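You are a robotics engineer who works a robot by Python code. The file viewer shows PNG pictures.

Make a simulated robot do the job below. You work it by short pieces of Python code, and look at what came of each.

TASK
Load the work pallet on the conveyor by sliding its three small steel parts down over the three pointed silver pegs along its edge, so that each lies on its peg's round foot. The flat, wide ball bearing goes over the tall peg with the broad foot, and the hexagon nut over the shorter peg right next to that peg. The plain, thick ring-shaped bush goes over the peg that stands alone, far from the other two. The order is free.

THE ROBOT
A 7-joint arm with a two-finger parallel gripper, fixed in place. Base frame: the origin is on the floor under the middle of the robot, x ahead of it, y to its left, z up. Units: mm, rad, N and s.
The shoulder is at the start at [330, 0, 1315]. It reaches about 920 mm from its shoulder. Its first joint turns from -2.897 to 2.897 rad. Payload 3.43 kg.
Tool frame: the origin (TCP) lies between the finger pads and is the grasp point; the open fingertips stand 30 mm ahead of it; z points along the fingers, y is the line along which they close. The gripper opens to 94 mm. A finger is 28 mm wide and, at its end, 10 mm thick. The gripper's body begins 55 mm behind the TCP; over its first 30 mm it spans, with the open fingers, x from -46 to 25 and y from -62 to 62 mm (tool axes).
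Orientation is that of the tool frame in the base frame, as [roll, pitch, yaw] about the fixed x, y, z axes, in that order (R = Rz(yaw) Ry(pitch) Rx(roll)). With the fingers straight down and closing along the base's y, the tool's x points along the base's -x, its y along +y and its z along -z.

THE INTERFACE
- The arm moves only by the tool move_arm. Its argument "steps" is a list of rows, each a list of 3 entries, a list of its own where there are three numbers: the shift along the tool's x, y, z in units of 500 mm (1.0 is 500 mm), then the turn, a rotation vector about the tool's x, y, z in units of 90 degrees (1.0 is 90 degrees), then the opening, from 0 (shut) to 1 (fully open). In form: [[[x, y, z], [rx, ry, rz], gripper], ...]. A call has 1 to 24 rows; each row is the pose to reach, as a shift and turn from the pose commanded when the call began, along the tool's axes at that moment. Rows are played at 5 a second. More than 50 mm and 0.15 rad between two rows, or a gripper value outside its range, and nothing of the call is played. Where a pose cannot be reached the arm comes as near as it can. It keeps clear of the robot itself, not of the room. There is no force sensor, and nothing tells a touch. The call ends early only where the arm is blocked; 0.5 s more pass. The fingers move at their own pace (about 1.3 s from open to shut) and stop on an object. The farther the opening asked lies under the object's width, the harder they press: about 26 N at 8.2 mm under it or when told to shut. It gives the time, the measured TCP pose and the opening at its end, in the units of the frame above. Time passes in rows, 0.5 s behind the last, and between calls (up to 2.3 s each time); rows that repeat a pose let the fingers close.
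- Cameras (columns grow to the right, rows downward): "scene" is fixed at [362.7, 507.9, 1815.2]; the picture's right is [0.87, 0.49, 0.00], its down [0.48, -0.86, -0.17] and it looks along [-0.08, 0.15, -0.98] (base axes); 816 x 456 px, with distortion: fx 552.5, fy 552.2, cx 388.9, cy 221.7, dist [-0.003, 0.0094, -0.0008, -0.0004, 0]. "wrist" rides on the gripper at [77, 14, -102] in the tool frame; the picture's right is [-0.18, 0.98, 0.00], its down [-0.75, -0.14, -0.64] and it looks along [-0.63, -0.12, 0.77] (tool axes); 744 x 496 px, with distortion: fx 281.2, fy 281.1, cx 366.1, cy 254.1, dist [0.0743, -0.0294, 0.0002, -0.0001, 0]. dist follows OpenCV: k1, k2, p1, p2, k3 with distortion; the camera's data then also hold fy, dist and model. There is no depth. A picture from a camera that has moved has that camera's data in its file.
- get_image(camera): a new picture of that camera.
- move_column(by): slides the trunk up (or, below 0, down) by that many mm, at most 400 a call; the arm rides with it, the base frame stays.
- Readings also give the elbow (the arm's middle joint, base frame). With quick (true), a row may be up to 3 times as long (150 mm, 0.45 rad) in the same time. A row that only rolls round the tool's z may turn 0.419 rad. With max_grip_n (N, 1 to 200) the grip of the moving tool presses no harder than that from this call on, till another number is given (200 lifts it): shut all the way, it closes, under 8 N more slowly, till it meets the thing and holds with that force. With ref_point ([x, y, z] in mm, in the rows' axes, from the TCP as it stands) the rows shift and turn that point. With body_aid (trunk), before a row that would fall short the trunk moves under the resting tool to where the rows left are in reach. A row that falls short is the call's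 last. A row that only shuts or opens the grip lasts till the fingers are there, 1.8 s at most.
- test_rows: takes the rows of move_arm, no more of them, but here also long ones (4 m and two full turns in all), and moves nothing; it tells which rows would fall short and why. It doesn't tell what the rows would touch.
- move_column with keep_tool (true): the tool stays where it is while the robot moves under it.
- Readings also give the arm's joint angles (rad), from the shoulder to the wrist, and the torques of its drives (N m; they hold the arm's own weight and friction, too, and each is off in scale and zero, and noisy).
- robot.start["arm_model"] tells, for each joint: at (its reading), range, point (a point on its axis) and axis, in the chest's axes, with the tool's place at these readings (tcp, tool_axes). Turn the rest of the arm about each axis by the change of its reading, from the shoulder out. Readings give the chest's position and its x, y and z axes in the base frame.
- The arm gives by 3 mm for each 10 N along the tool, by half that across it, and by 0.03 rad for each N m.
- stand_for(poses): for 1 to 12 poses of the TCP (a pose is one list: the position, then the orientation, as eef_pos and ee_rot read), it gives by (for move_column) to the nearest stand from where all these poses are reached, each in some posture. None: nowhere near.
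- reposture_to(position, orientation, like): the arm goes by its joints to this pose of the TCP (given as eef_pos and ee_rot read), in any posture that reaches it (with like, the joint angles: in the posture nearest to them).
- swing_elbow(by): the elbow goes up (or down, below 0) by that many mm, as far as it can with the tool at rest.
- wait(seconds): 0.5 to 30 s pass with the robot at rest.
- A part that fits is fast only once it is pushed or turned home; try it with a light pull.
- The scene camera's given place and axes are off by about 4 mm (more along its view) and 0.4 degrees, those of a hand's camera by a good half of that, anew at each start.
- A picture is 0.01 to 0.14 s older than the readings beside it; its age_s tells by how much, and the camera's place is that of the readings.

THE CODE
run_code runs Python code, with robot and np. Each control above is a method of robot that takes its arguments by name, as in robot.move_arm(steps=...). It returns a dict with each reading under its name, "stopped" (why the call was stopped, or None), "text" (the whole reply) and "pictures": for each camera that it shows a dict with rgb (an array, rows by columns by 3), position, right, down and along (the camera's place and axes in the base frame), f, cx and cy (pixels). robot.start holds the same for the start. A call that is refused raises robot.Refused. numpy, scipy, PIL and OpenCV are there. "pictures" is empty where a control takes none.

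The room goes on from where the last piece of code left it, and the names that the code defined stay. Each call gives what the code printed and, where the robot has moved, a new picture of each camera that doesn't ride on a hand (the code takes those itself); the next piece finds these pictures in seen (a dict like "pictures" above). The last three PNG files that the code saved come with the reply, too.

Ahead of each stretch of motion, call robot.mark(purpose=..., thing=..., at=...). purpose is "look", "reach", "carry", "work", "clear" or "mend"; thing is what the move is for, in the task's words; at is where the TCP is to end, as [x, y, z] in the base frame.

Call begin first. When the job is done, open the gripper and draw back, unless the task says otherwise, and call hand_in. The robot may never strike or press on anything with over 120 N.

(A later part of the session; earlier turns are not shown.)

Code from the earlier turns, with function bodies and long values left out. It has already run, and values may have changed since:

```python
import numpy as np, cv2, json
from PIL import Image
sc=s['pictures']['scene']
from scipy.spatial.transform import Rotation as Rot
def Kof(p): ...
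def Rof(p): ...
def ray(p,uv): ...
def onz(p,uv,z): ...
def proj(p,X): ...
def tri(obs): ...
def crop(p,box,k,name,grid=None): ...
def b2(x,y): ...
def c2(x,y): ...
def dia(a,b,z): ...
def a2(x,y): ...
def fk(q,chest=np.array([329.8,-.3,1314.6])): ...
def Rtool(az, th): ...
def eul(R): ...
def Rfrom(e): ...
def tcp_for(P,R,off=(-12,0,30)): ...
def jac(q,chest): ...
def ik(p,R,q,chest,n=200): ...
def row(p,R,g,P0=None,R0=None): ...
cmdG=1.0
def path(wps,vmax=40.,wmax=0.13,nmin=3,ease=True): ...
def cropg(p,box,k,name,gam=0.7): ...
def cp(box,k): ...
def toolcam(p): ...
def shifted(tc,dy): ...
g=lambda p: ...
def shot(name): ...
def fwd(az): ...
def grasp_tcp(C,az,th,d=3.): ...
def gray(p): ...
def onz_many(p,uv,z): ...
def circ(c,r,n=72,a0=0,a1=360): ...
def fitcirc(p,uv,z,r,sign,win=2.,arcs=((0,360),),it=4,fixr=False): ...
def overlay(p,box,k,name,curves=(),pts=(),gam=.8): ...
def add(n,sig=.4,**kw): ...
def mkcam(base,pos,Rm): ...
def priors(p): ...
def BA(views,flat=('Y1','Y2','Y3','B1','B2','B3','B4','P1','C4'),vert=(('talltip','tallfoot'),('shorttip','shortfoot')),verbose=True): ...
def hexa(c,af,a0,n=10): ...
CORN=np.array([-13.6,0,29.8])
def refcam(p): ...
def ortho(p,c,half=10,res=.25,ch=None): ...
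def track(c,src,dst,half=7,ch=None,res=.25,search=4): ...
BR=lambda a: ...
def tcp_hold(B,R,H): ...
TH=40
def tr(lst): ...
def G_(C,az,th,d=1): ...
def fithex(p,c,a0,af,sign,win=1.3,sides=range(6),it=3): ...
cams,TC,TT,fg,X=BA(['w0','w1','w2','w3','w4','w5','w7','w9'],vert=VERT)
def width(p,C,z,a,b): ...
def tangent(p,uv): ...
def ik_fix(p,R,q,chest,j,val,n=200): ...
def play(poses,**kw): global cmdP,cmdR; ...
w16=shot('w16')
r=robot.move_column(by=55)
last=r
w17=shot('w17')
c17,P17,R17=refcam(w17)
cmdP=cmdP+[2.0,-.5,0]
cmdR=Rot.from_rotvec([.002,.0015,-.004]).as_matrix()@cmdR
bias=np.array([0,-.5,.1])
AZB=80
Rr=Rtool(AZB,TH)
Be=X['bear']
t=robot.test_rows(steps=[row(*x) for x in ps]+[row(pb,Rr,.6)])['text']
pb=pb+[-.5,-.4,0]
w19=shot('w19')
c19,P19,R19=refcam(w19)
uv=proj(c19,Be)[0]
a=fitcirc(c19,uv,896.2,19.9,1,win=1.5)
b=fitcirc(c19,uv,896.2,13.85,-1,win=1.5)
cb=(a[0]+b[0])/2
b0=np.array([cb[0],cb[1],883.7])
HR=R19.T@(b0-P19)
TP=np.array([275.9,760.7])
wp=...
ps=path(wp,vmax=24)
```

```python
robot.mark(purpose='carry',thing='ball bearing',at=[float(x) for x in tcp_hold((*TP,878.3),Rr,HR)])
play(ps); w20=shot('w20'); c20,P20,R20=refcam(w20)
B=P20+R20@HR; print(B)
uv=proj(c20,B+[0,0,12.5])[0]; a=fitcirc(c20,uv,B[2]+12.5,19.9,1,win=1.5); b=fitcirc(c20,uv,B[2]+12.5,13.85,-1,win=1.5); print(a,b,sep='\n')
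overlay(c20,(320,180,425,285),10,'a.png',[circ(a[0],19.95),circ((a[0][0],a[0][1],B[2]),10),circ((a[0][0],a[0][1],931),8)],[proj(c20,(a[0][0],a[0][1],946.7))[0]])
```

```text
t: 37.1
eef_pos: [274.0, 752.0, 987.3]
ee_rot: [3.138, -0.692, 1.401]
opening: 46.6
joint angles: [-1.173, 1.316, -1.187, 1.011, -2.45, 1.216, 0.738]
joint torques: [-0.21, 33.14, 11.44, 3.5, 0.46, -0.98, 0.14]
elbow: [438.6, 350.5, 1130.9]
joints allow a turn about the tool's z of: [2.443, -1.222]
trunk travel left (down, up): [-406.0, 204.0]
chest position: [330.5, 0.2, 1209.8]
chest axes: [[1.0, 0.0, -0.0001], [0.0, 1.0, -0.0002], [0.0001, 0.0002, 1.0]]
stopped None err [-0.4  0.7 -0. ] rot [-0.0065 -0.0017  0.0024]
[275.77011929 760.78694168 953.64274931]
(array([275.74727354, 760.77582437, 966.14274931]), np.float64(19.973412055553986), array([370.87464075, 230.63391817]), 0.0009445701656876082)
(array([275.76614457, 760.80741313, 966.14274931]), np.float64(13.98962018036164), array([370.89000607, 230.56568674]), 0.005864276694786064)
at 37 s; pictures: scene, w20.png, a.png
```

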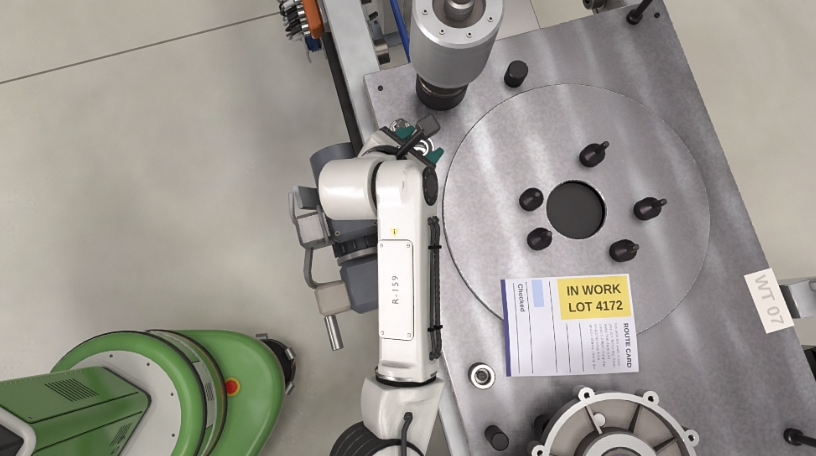

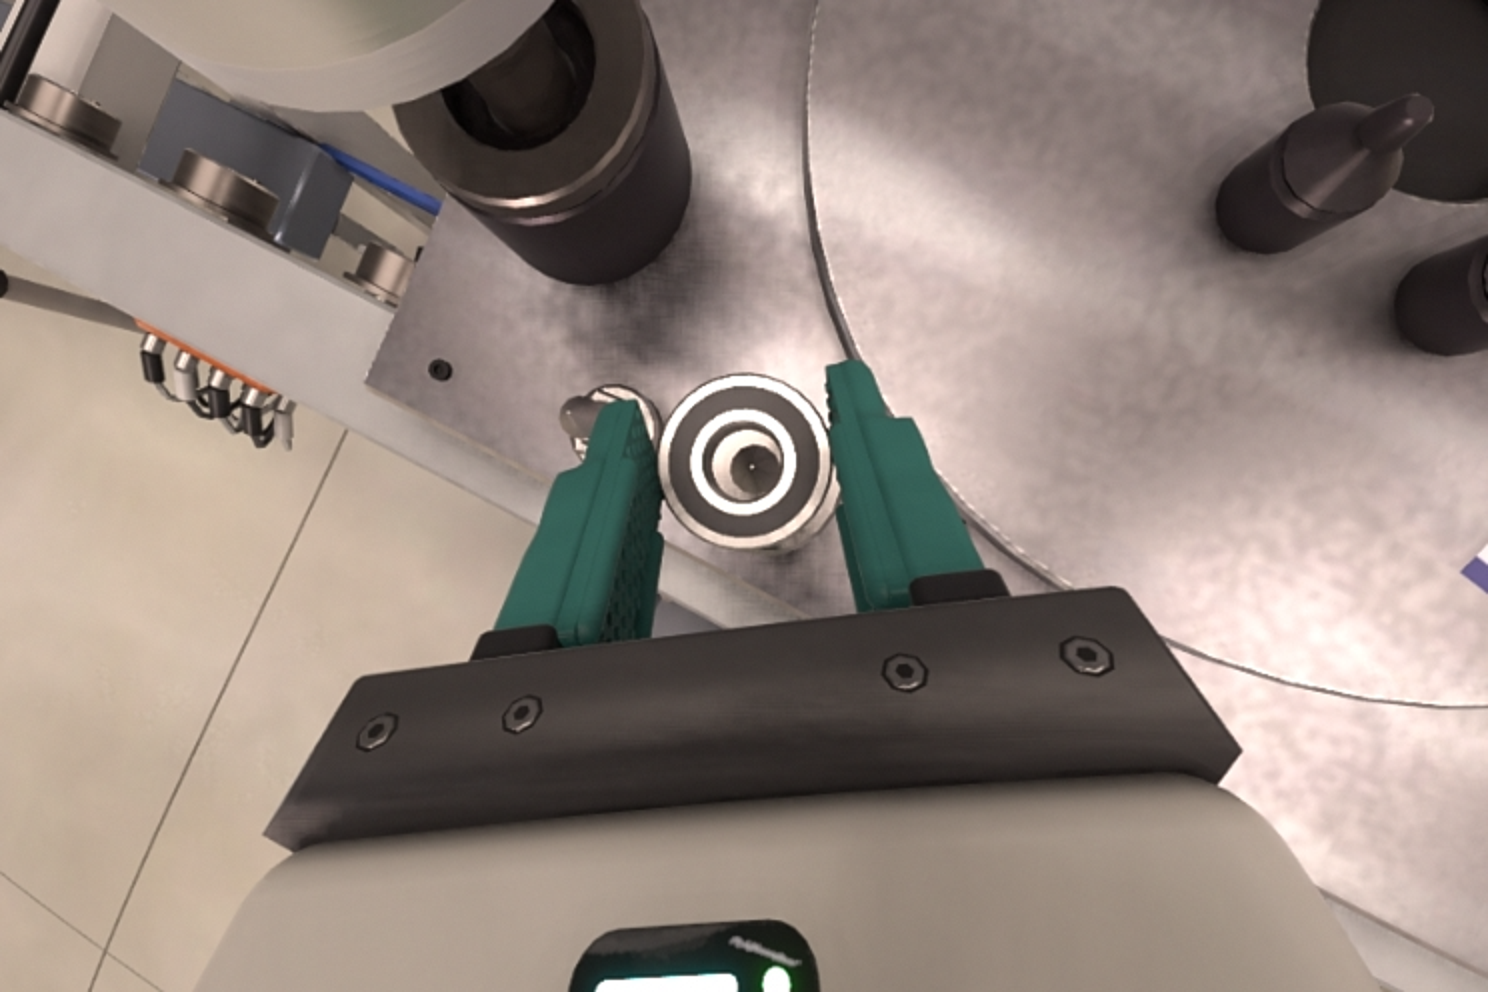

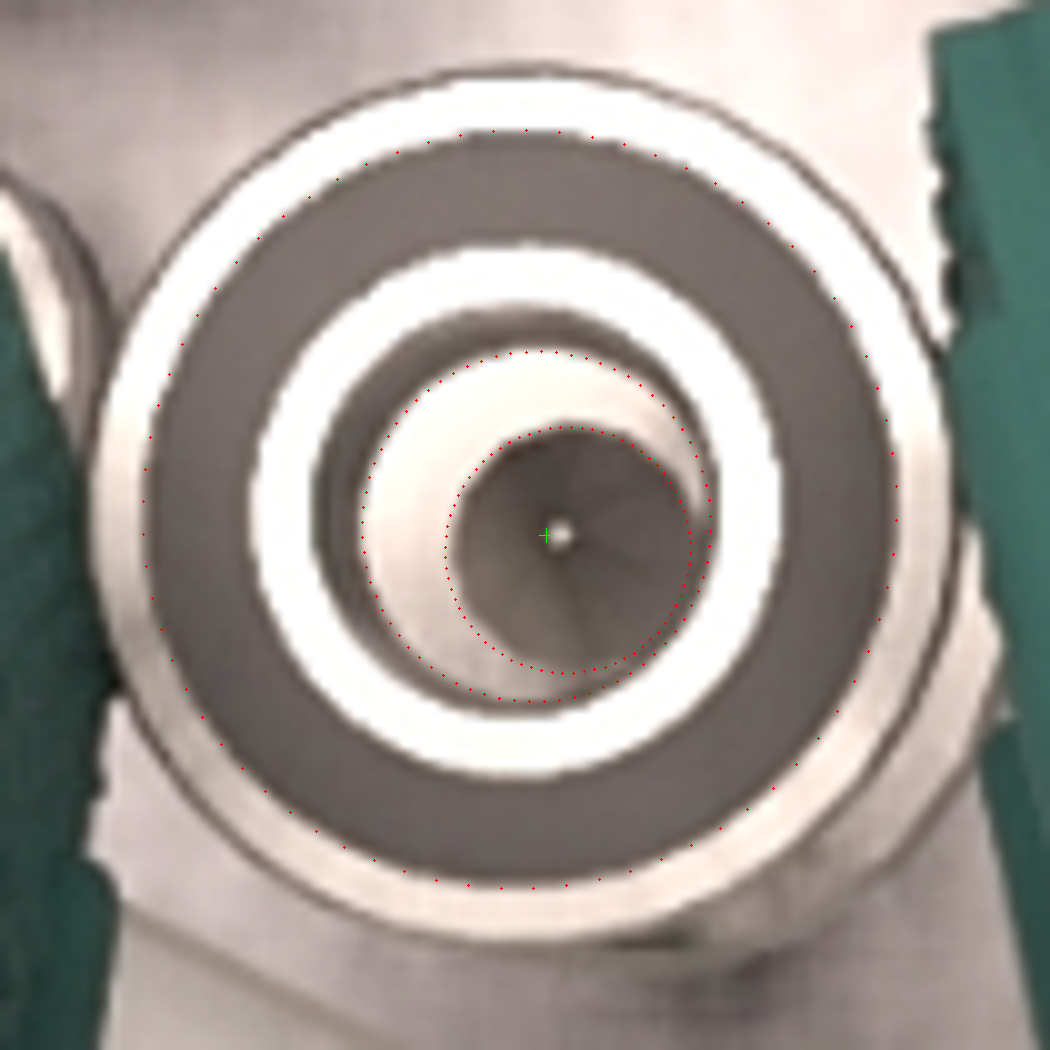

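```python
p_=cmdP+[.6,-.2,0]
ps=[(p_+[0,0,-z],Rr,0.) for z in (6,14,22,31,42,53,63,70,74,75.5)]
play(ps); w21=shot('w21'); c21,P21,R21=refcam(w21)
B=P21+R21@HR; print(B)
uv=proj(c21,B+[0,0,12.5])[0]; a=fitcirc(c21,uv,B[2]+12.5,19.9,1,win=1.5); print(a)
overlay(c21,(300,165,445,300),8,'a.png',[circ(a[0],19.95),circ((a[0][0],a[0][1],877.9),31.2)],[proj(c21,(a[0][0],a[0][1],946.7))[0]])
```

```text
t: 39.2
eef_pos: [275.0, 750.0, 913.5]
ee_rot: [3.14, -0.692, 1.401]
opening: 46.6
joint angles: [-1.187, 1.225, -1.229, 0.946, -2.508, 1.094, 0.759]
joint torques: [-0.13, 31.85, 10.32, 4.35, 0.36, -0.79, 0.2]
elbow: [427.4, 339.6, 1098.3]
joints allow a turn about the tool's z of: [2.443, -2.618]
trunk travel left (down, up): [-406.0, 204.0]
chest position: [330.4, 0.2, 1209.9]
chest axes: [[1.0, 0.0, -0.0001], [0.0, 1.0, -0.0002], [0.0001, 0.0002, 1.0]]
stopped None err [ 0.  -1.1  1.7] rot [-0.0063 -0.0002  0.0037]
[276.81583512 759.79905591 878.91860349]
(array([276.81753224, 759.79965628, 891.41860349]), np.float64(19.987156661692232), array([370.88929423, 230.58412152]), 0.07088367468485224)
at 39 s; pictures: scene, w21.png, a.png
```

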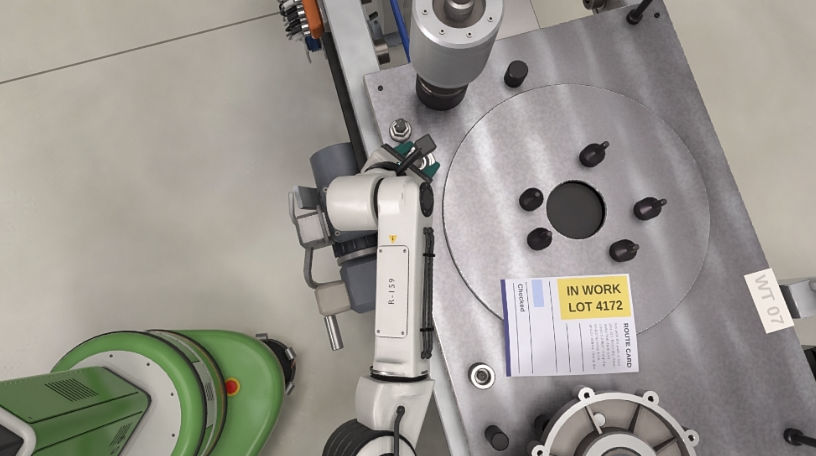

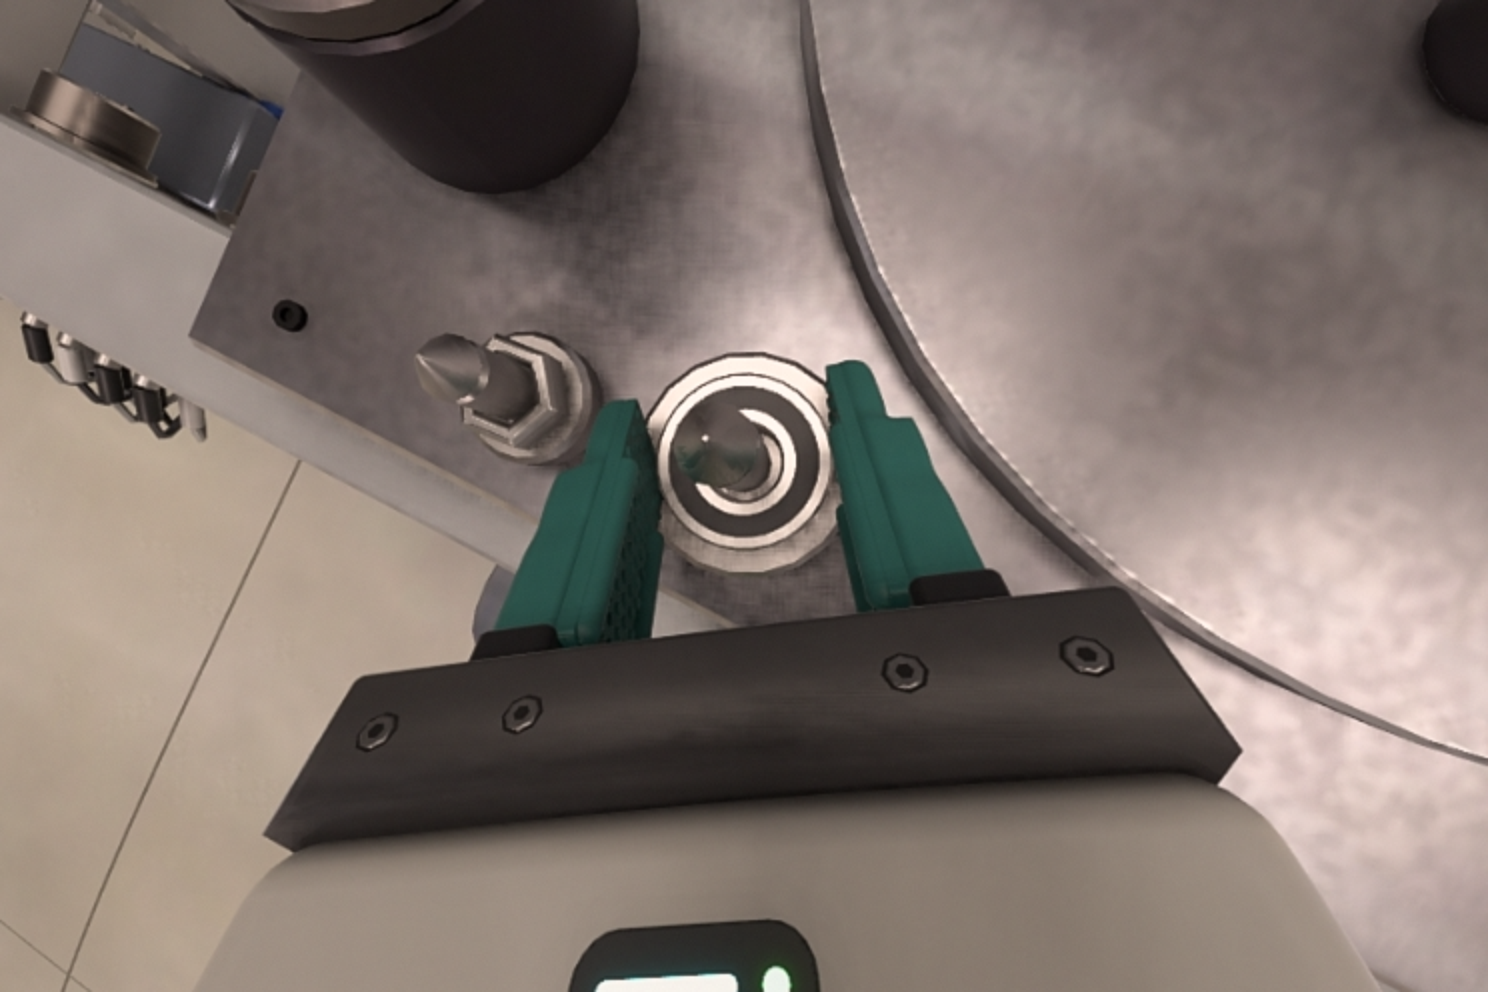

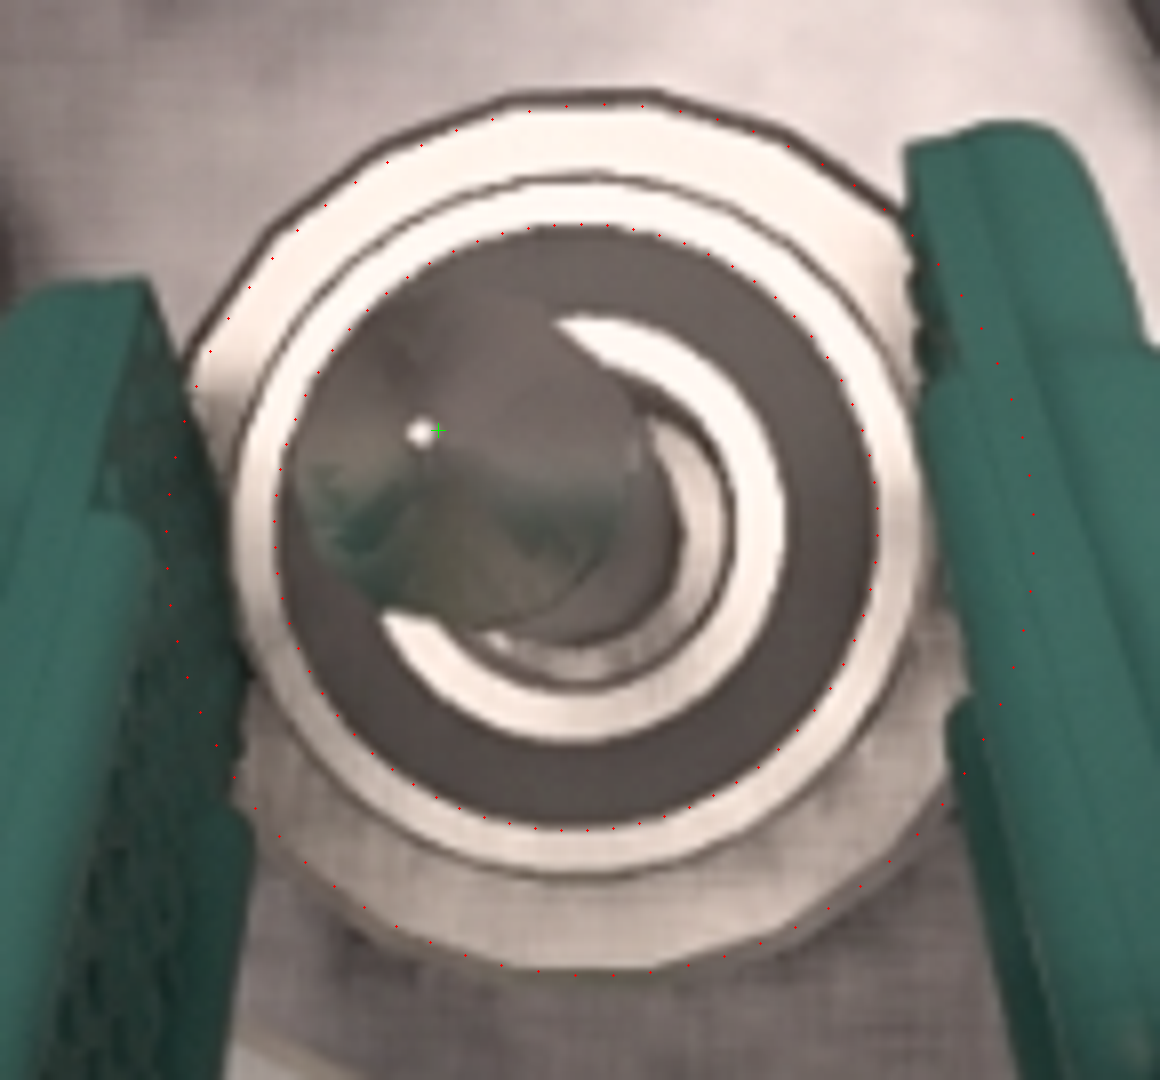

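```python
p0=cmdP.copy(); f=fwd(AZB); pe=p0-135*f+[0,0,105]
g0=cmdG; cmdG=.63
ps=[(p0,Rr,.63)]+path([(p0-4*f+[0,0,26],Rr,.63),(p0-55*f+[0,0,78],Rr,.8),(pe,Rr,1.)],vmax=30); cmdG=g0
print(np.array([x[0]+x[1]@CORN for x in ps]).round())
q=np.array(last['joint angles']); ch=np.array(last['chest position'])
for x in ps: q,e1,e2=ik(x[0],x[1],q,ch,40)
print(q.round(2),fk(q,ch)[2].round())
t=robot.test_rows(steps=[row(*x) for x in ps])['text']; print(t)
if 'every row' in t and q[1]<1.4:
    robot.mark(purpose='clear',thing='ball bearing',at=[float(x) for x in pe])
    play(ps); w22=shot('w22')
    scf=robot.get_image(camera='scene')['pictures']['scene']
    crop(scf,(360,90,660,410),4,'a.png')
```

```text
[[276. 760. 880.]
 [276. 758. 897.]
 [274. 748. 922.]
 [270. 723. 947.]
 [265. 695. 964.]
 [260. 665. 977.]
 [256. 641. 983.]
 [253. 627. 985.]]
[-0.96  1.29 -1.27  1.66 -2.46  1.55  1.04] [[ 330.    0. 1310.]
 [ 330.   -0. 1210.]
 [ 392.   88. 1179.]
 [ 507.  315. 1118.]
 [ 443.  403. 1141.]
 [ 229.  488. 1174.]
 [ 236.  533. 1120.]]
every row is in reach
t: 41.6
eef_pos: [251.9, 619.0, 1017.7]
ee_rot: [3.135, -0.699, 1.41]
opening: 94.1
joint angles: [-0.955, 1.286, -1.264, 1.667, -2.464, 1.555, 1.03]
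joint torques: [-1.11, 25.19, 12.76, 2.29, 0.15, -0.39, 0.18]
elbow: [507.1, 314.5, 1115.7]
joints allow a turn about the tool's z of: [2.269, -0.698]
trunk travel left (down, up): [-406.0, 204.0]
chest position: [331.1, -0.7, 1208.8]
chest axes: [[1.0, 0.0, -0.0001], [0.0, 1.0, -0.0001], [0.0001, 0.0001, 1.0]]
stopped None err [0.4 0.9 0.9] rot [ 0.     -0.0051  0.0095]
at 42 s; pictures: scene, w22.png, a.png
```

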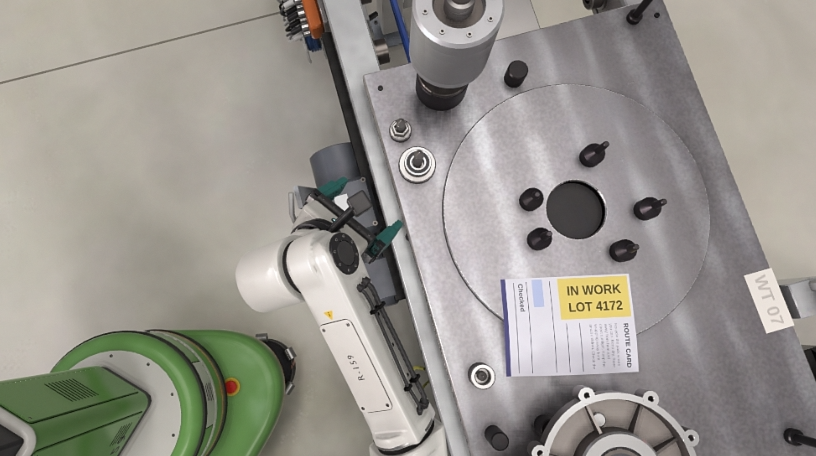

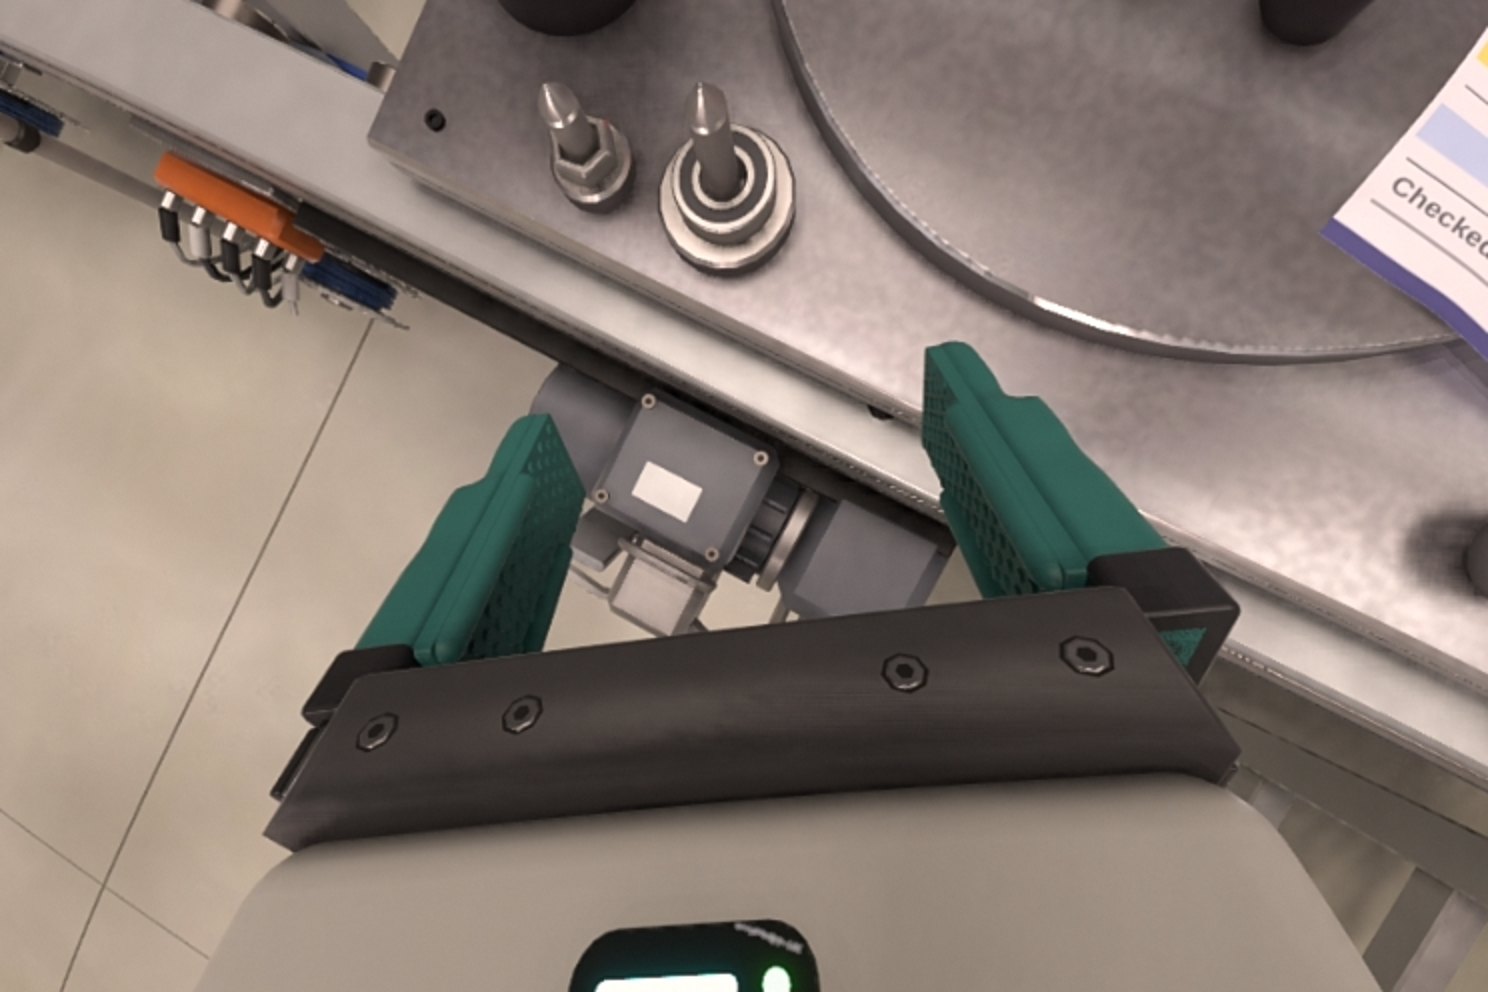

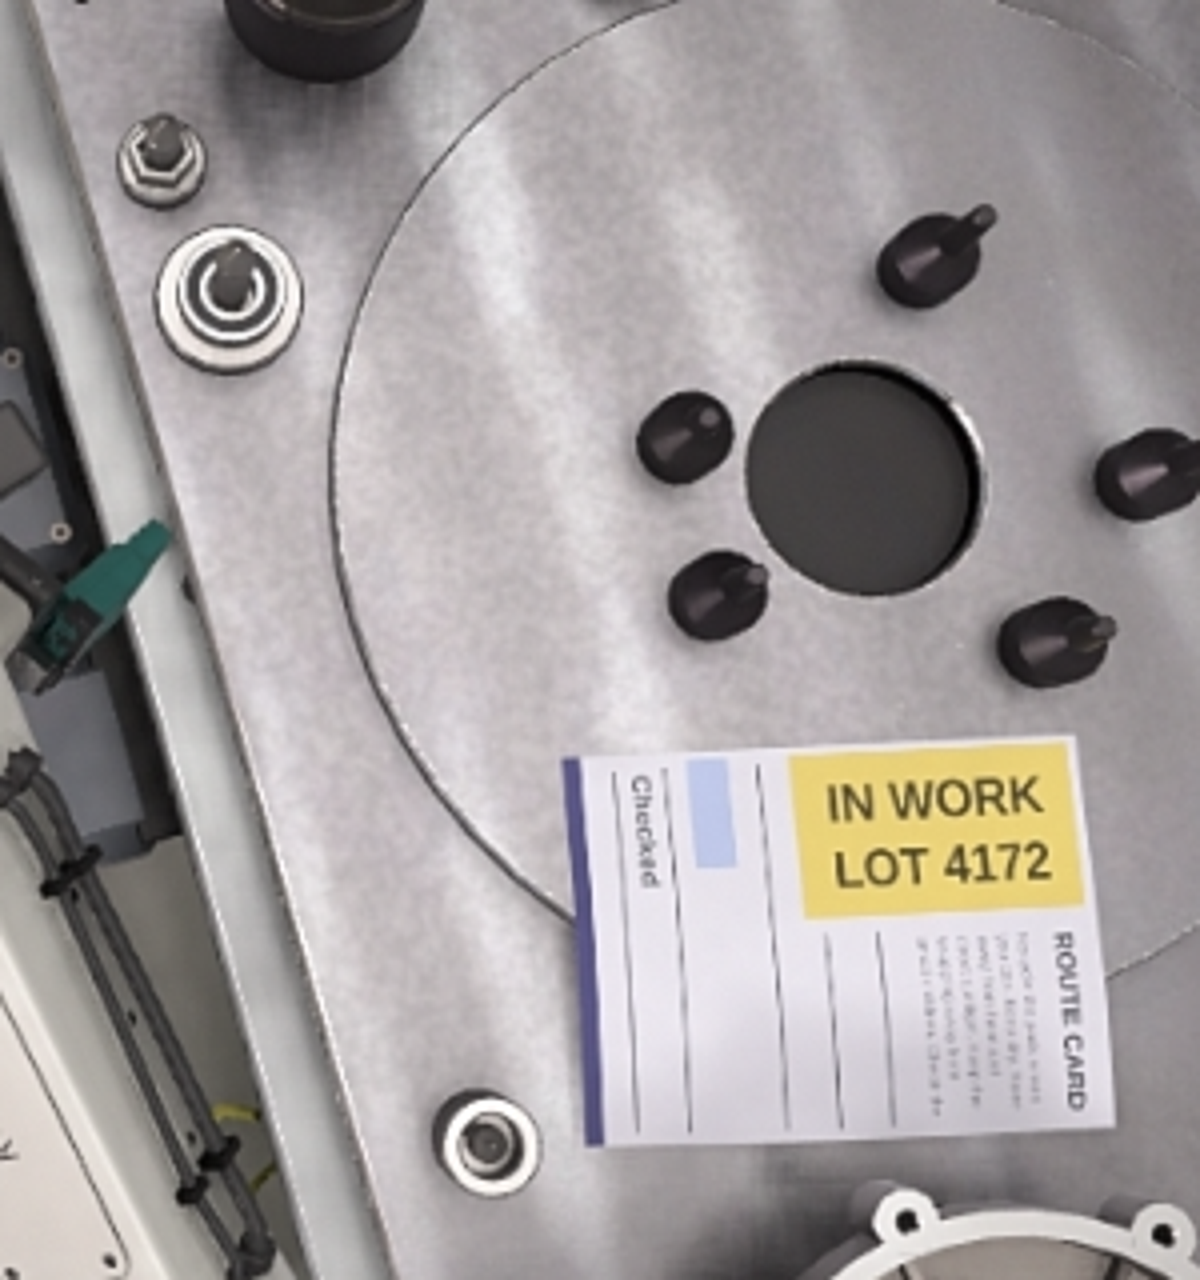

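```python
c22,P22,R22=refcam(w22)
overlay(c22,(255,30,415,145),9,'a.png',[circ((276.4,760.4,890.4),19.95,36),circ((276.4,760.4,878),23.5,36),hexa((220,801,887.9),24.7,20,5)])
dif=np.abs(cv2.GaussianBlur(gray(scf),(0,0),1)-cv2.GaussianBlur(gray(sc),(0,0),1))
Image.fromarray(np.clip(dif*4,0,255).astype(np.uint8)).resize((1632,912)).save('b.png')
```

```text
at 42 s; pictures: a.png, b.png
```

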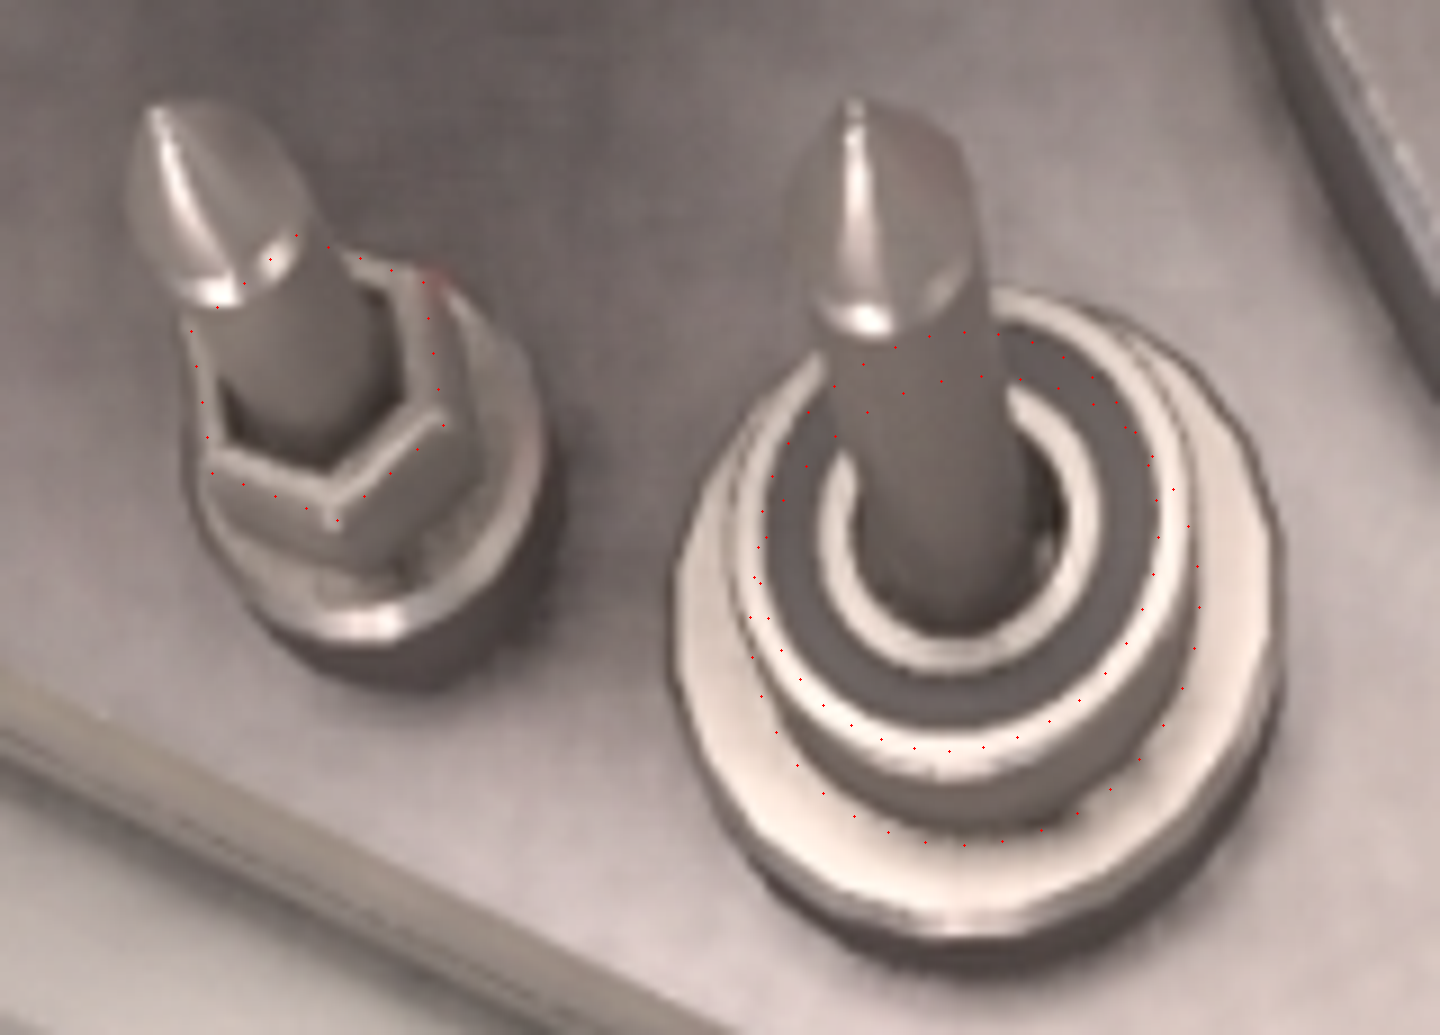

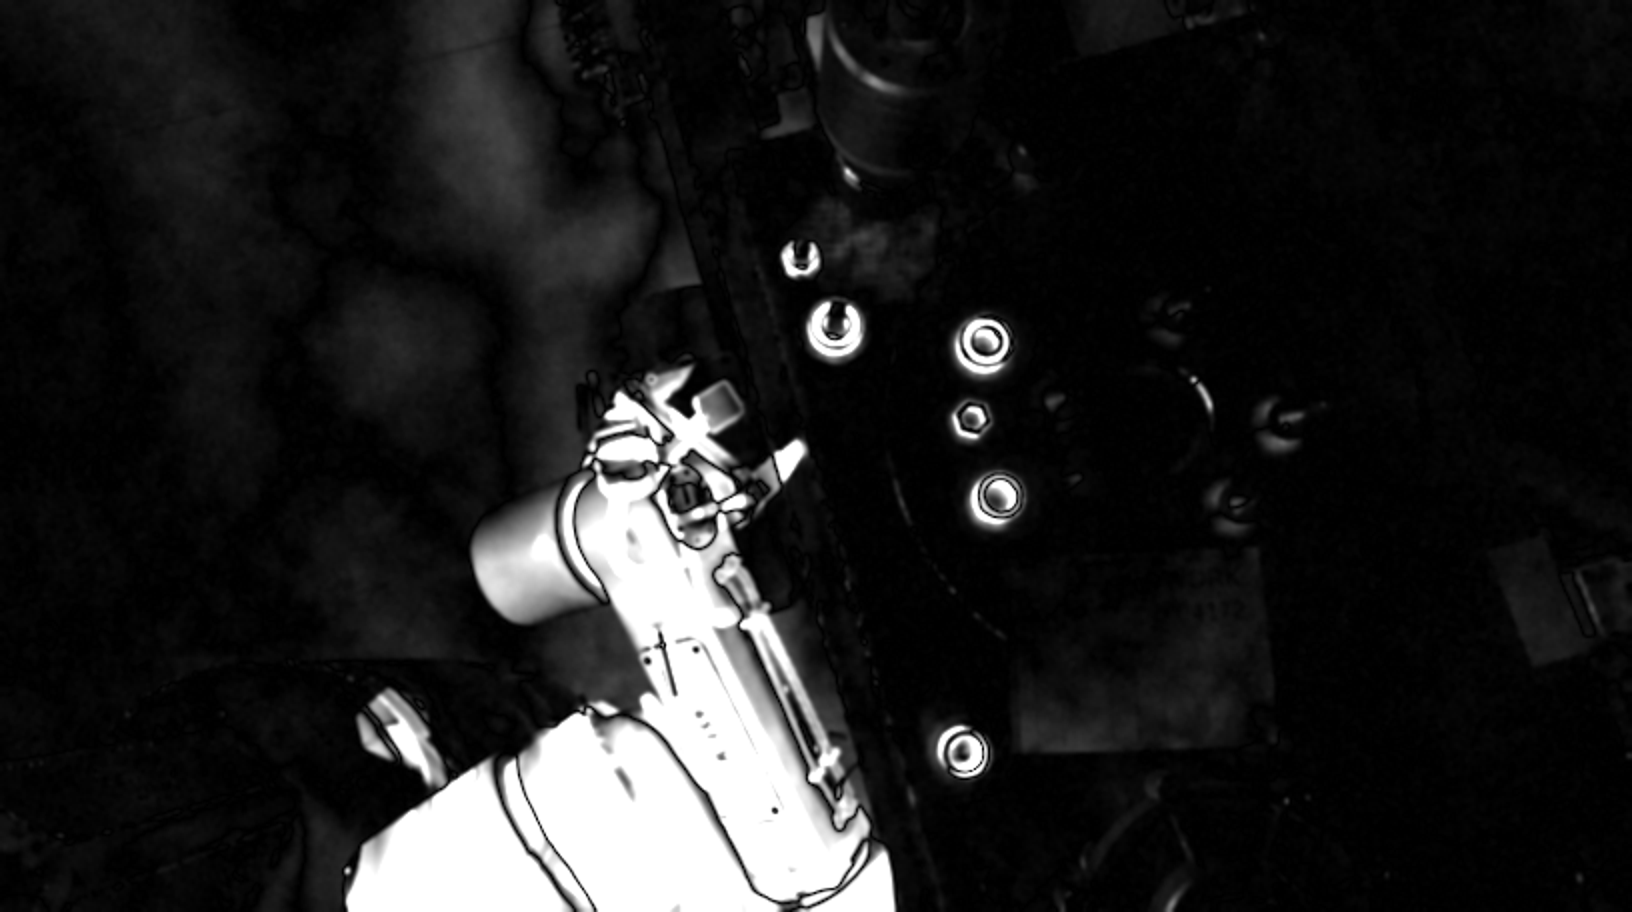

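Request:
hand_in()

```text
Handed in.
```

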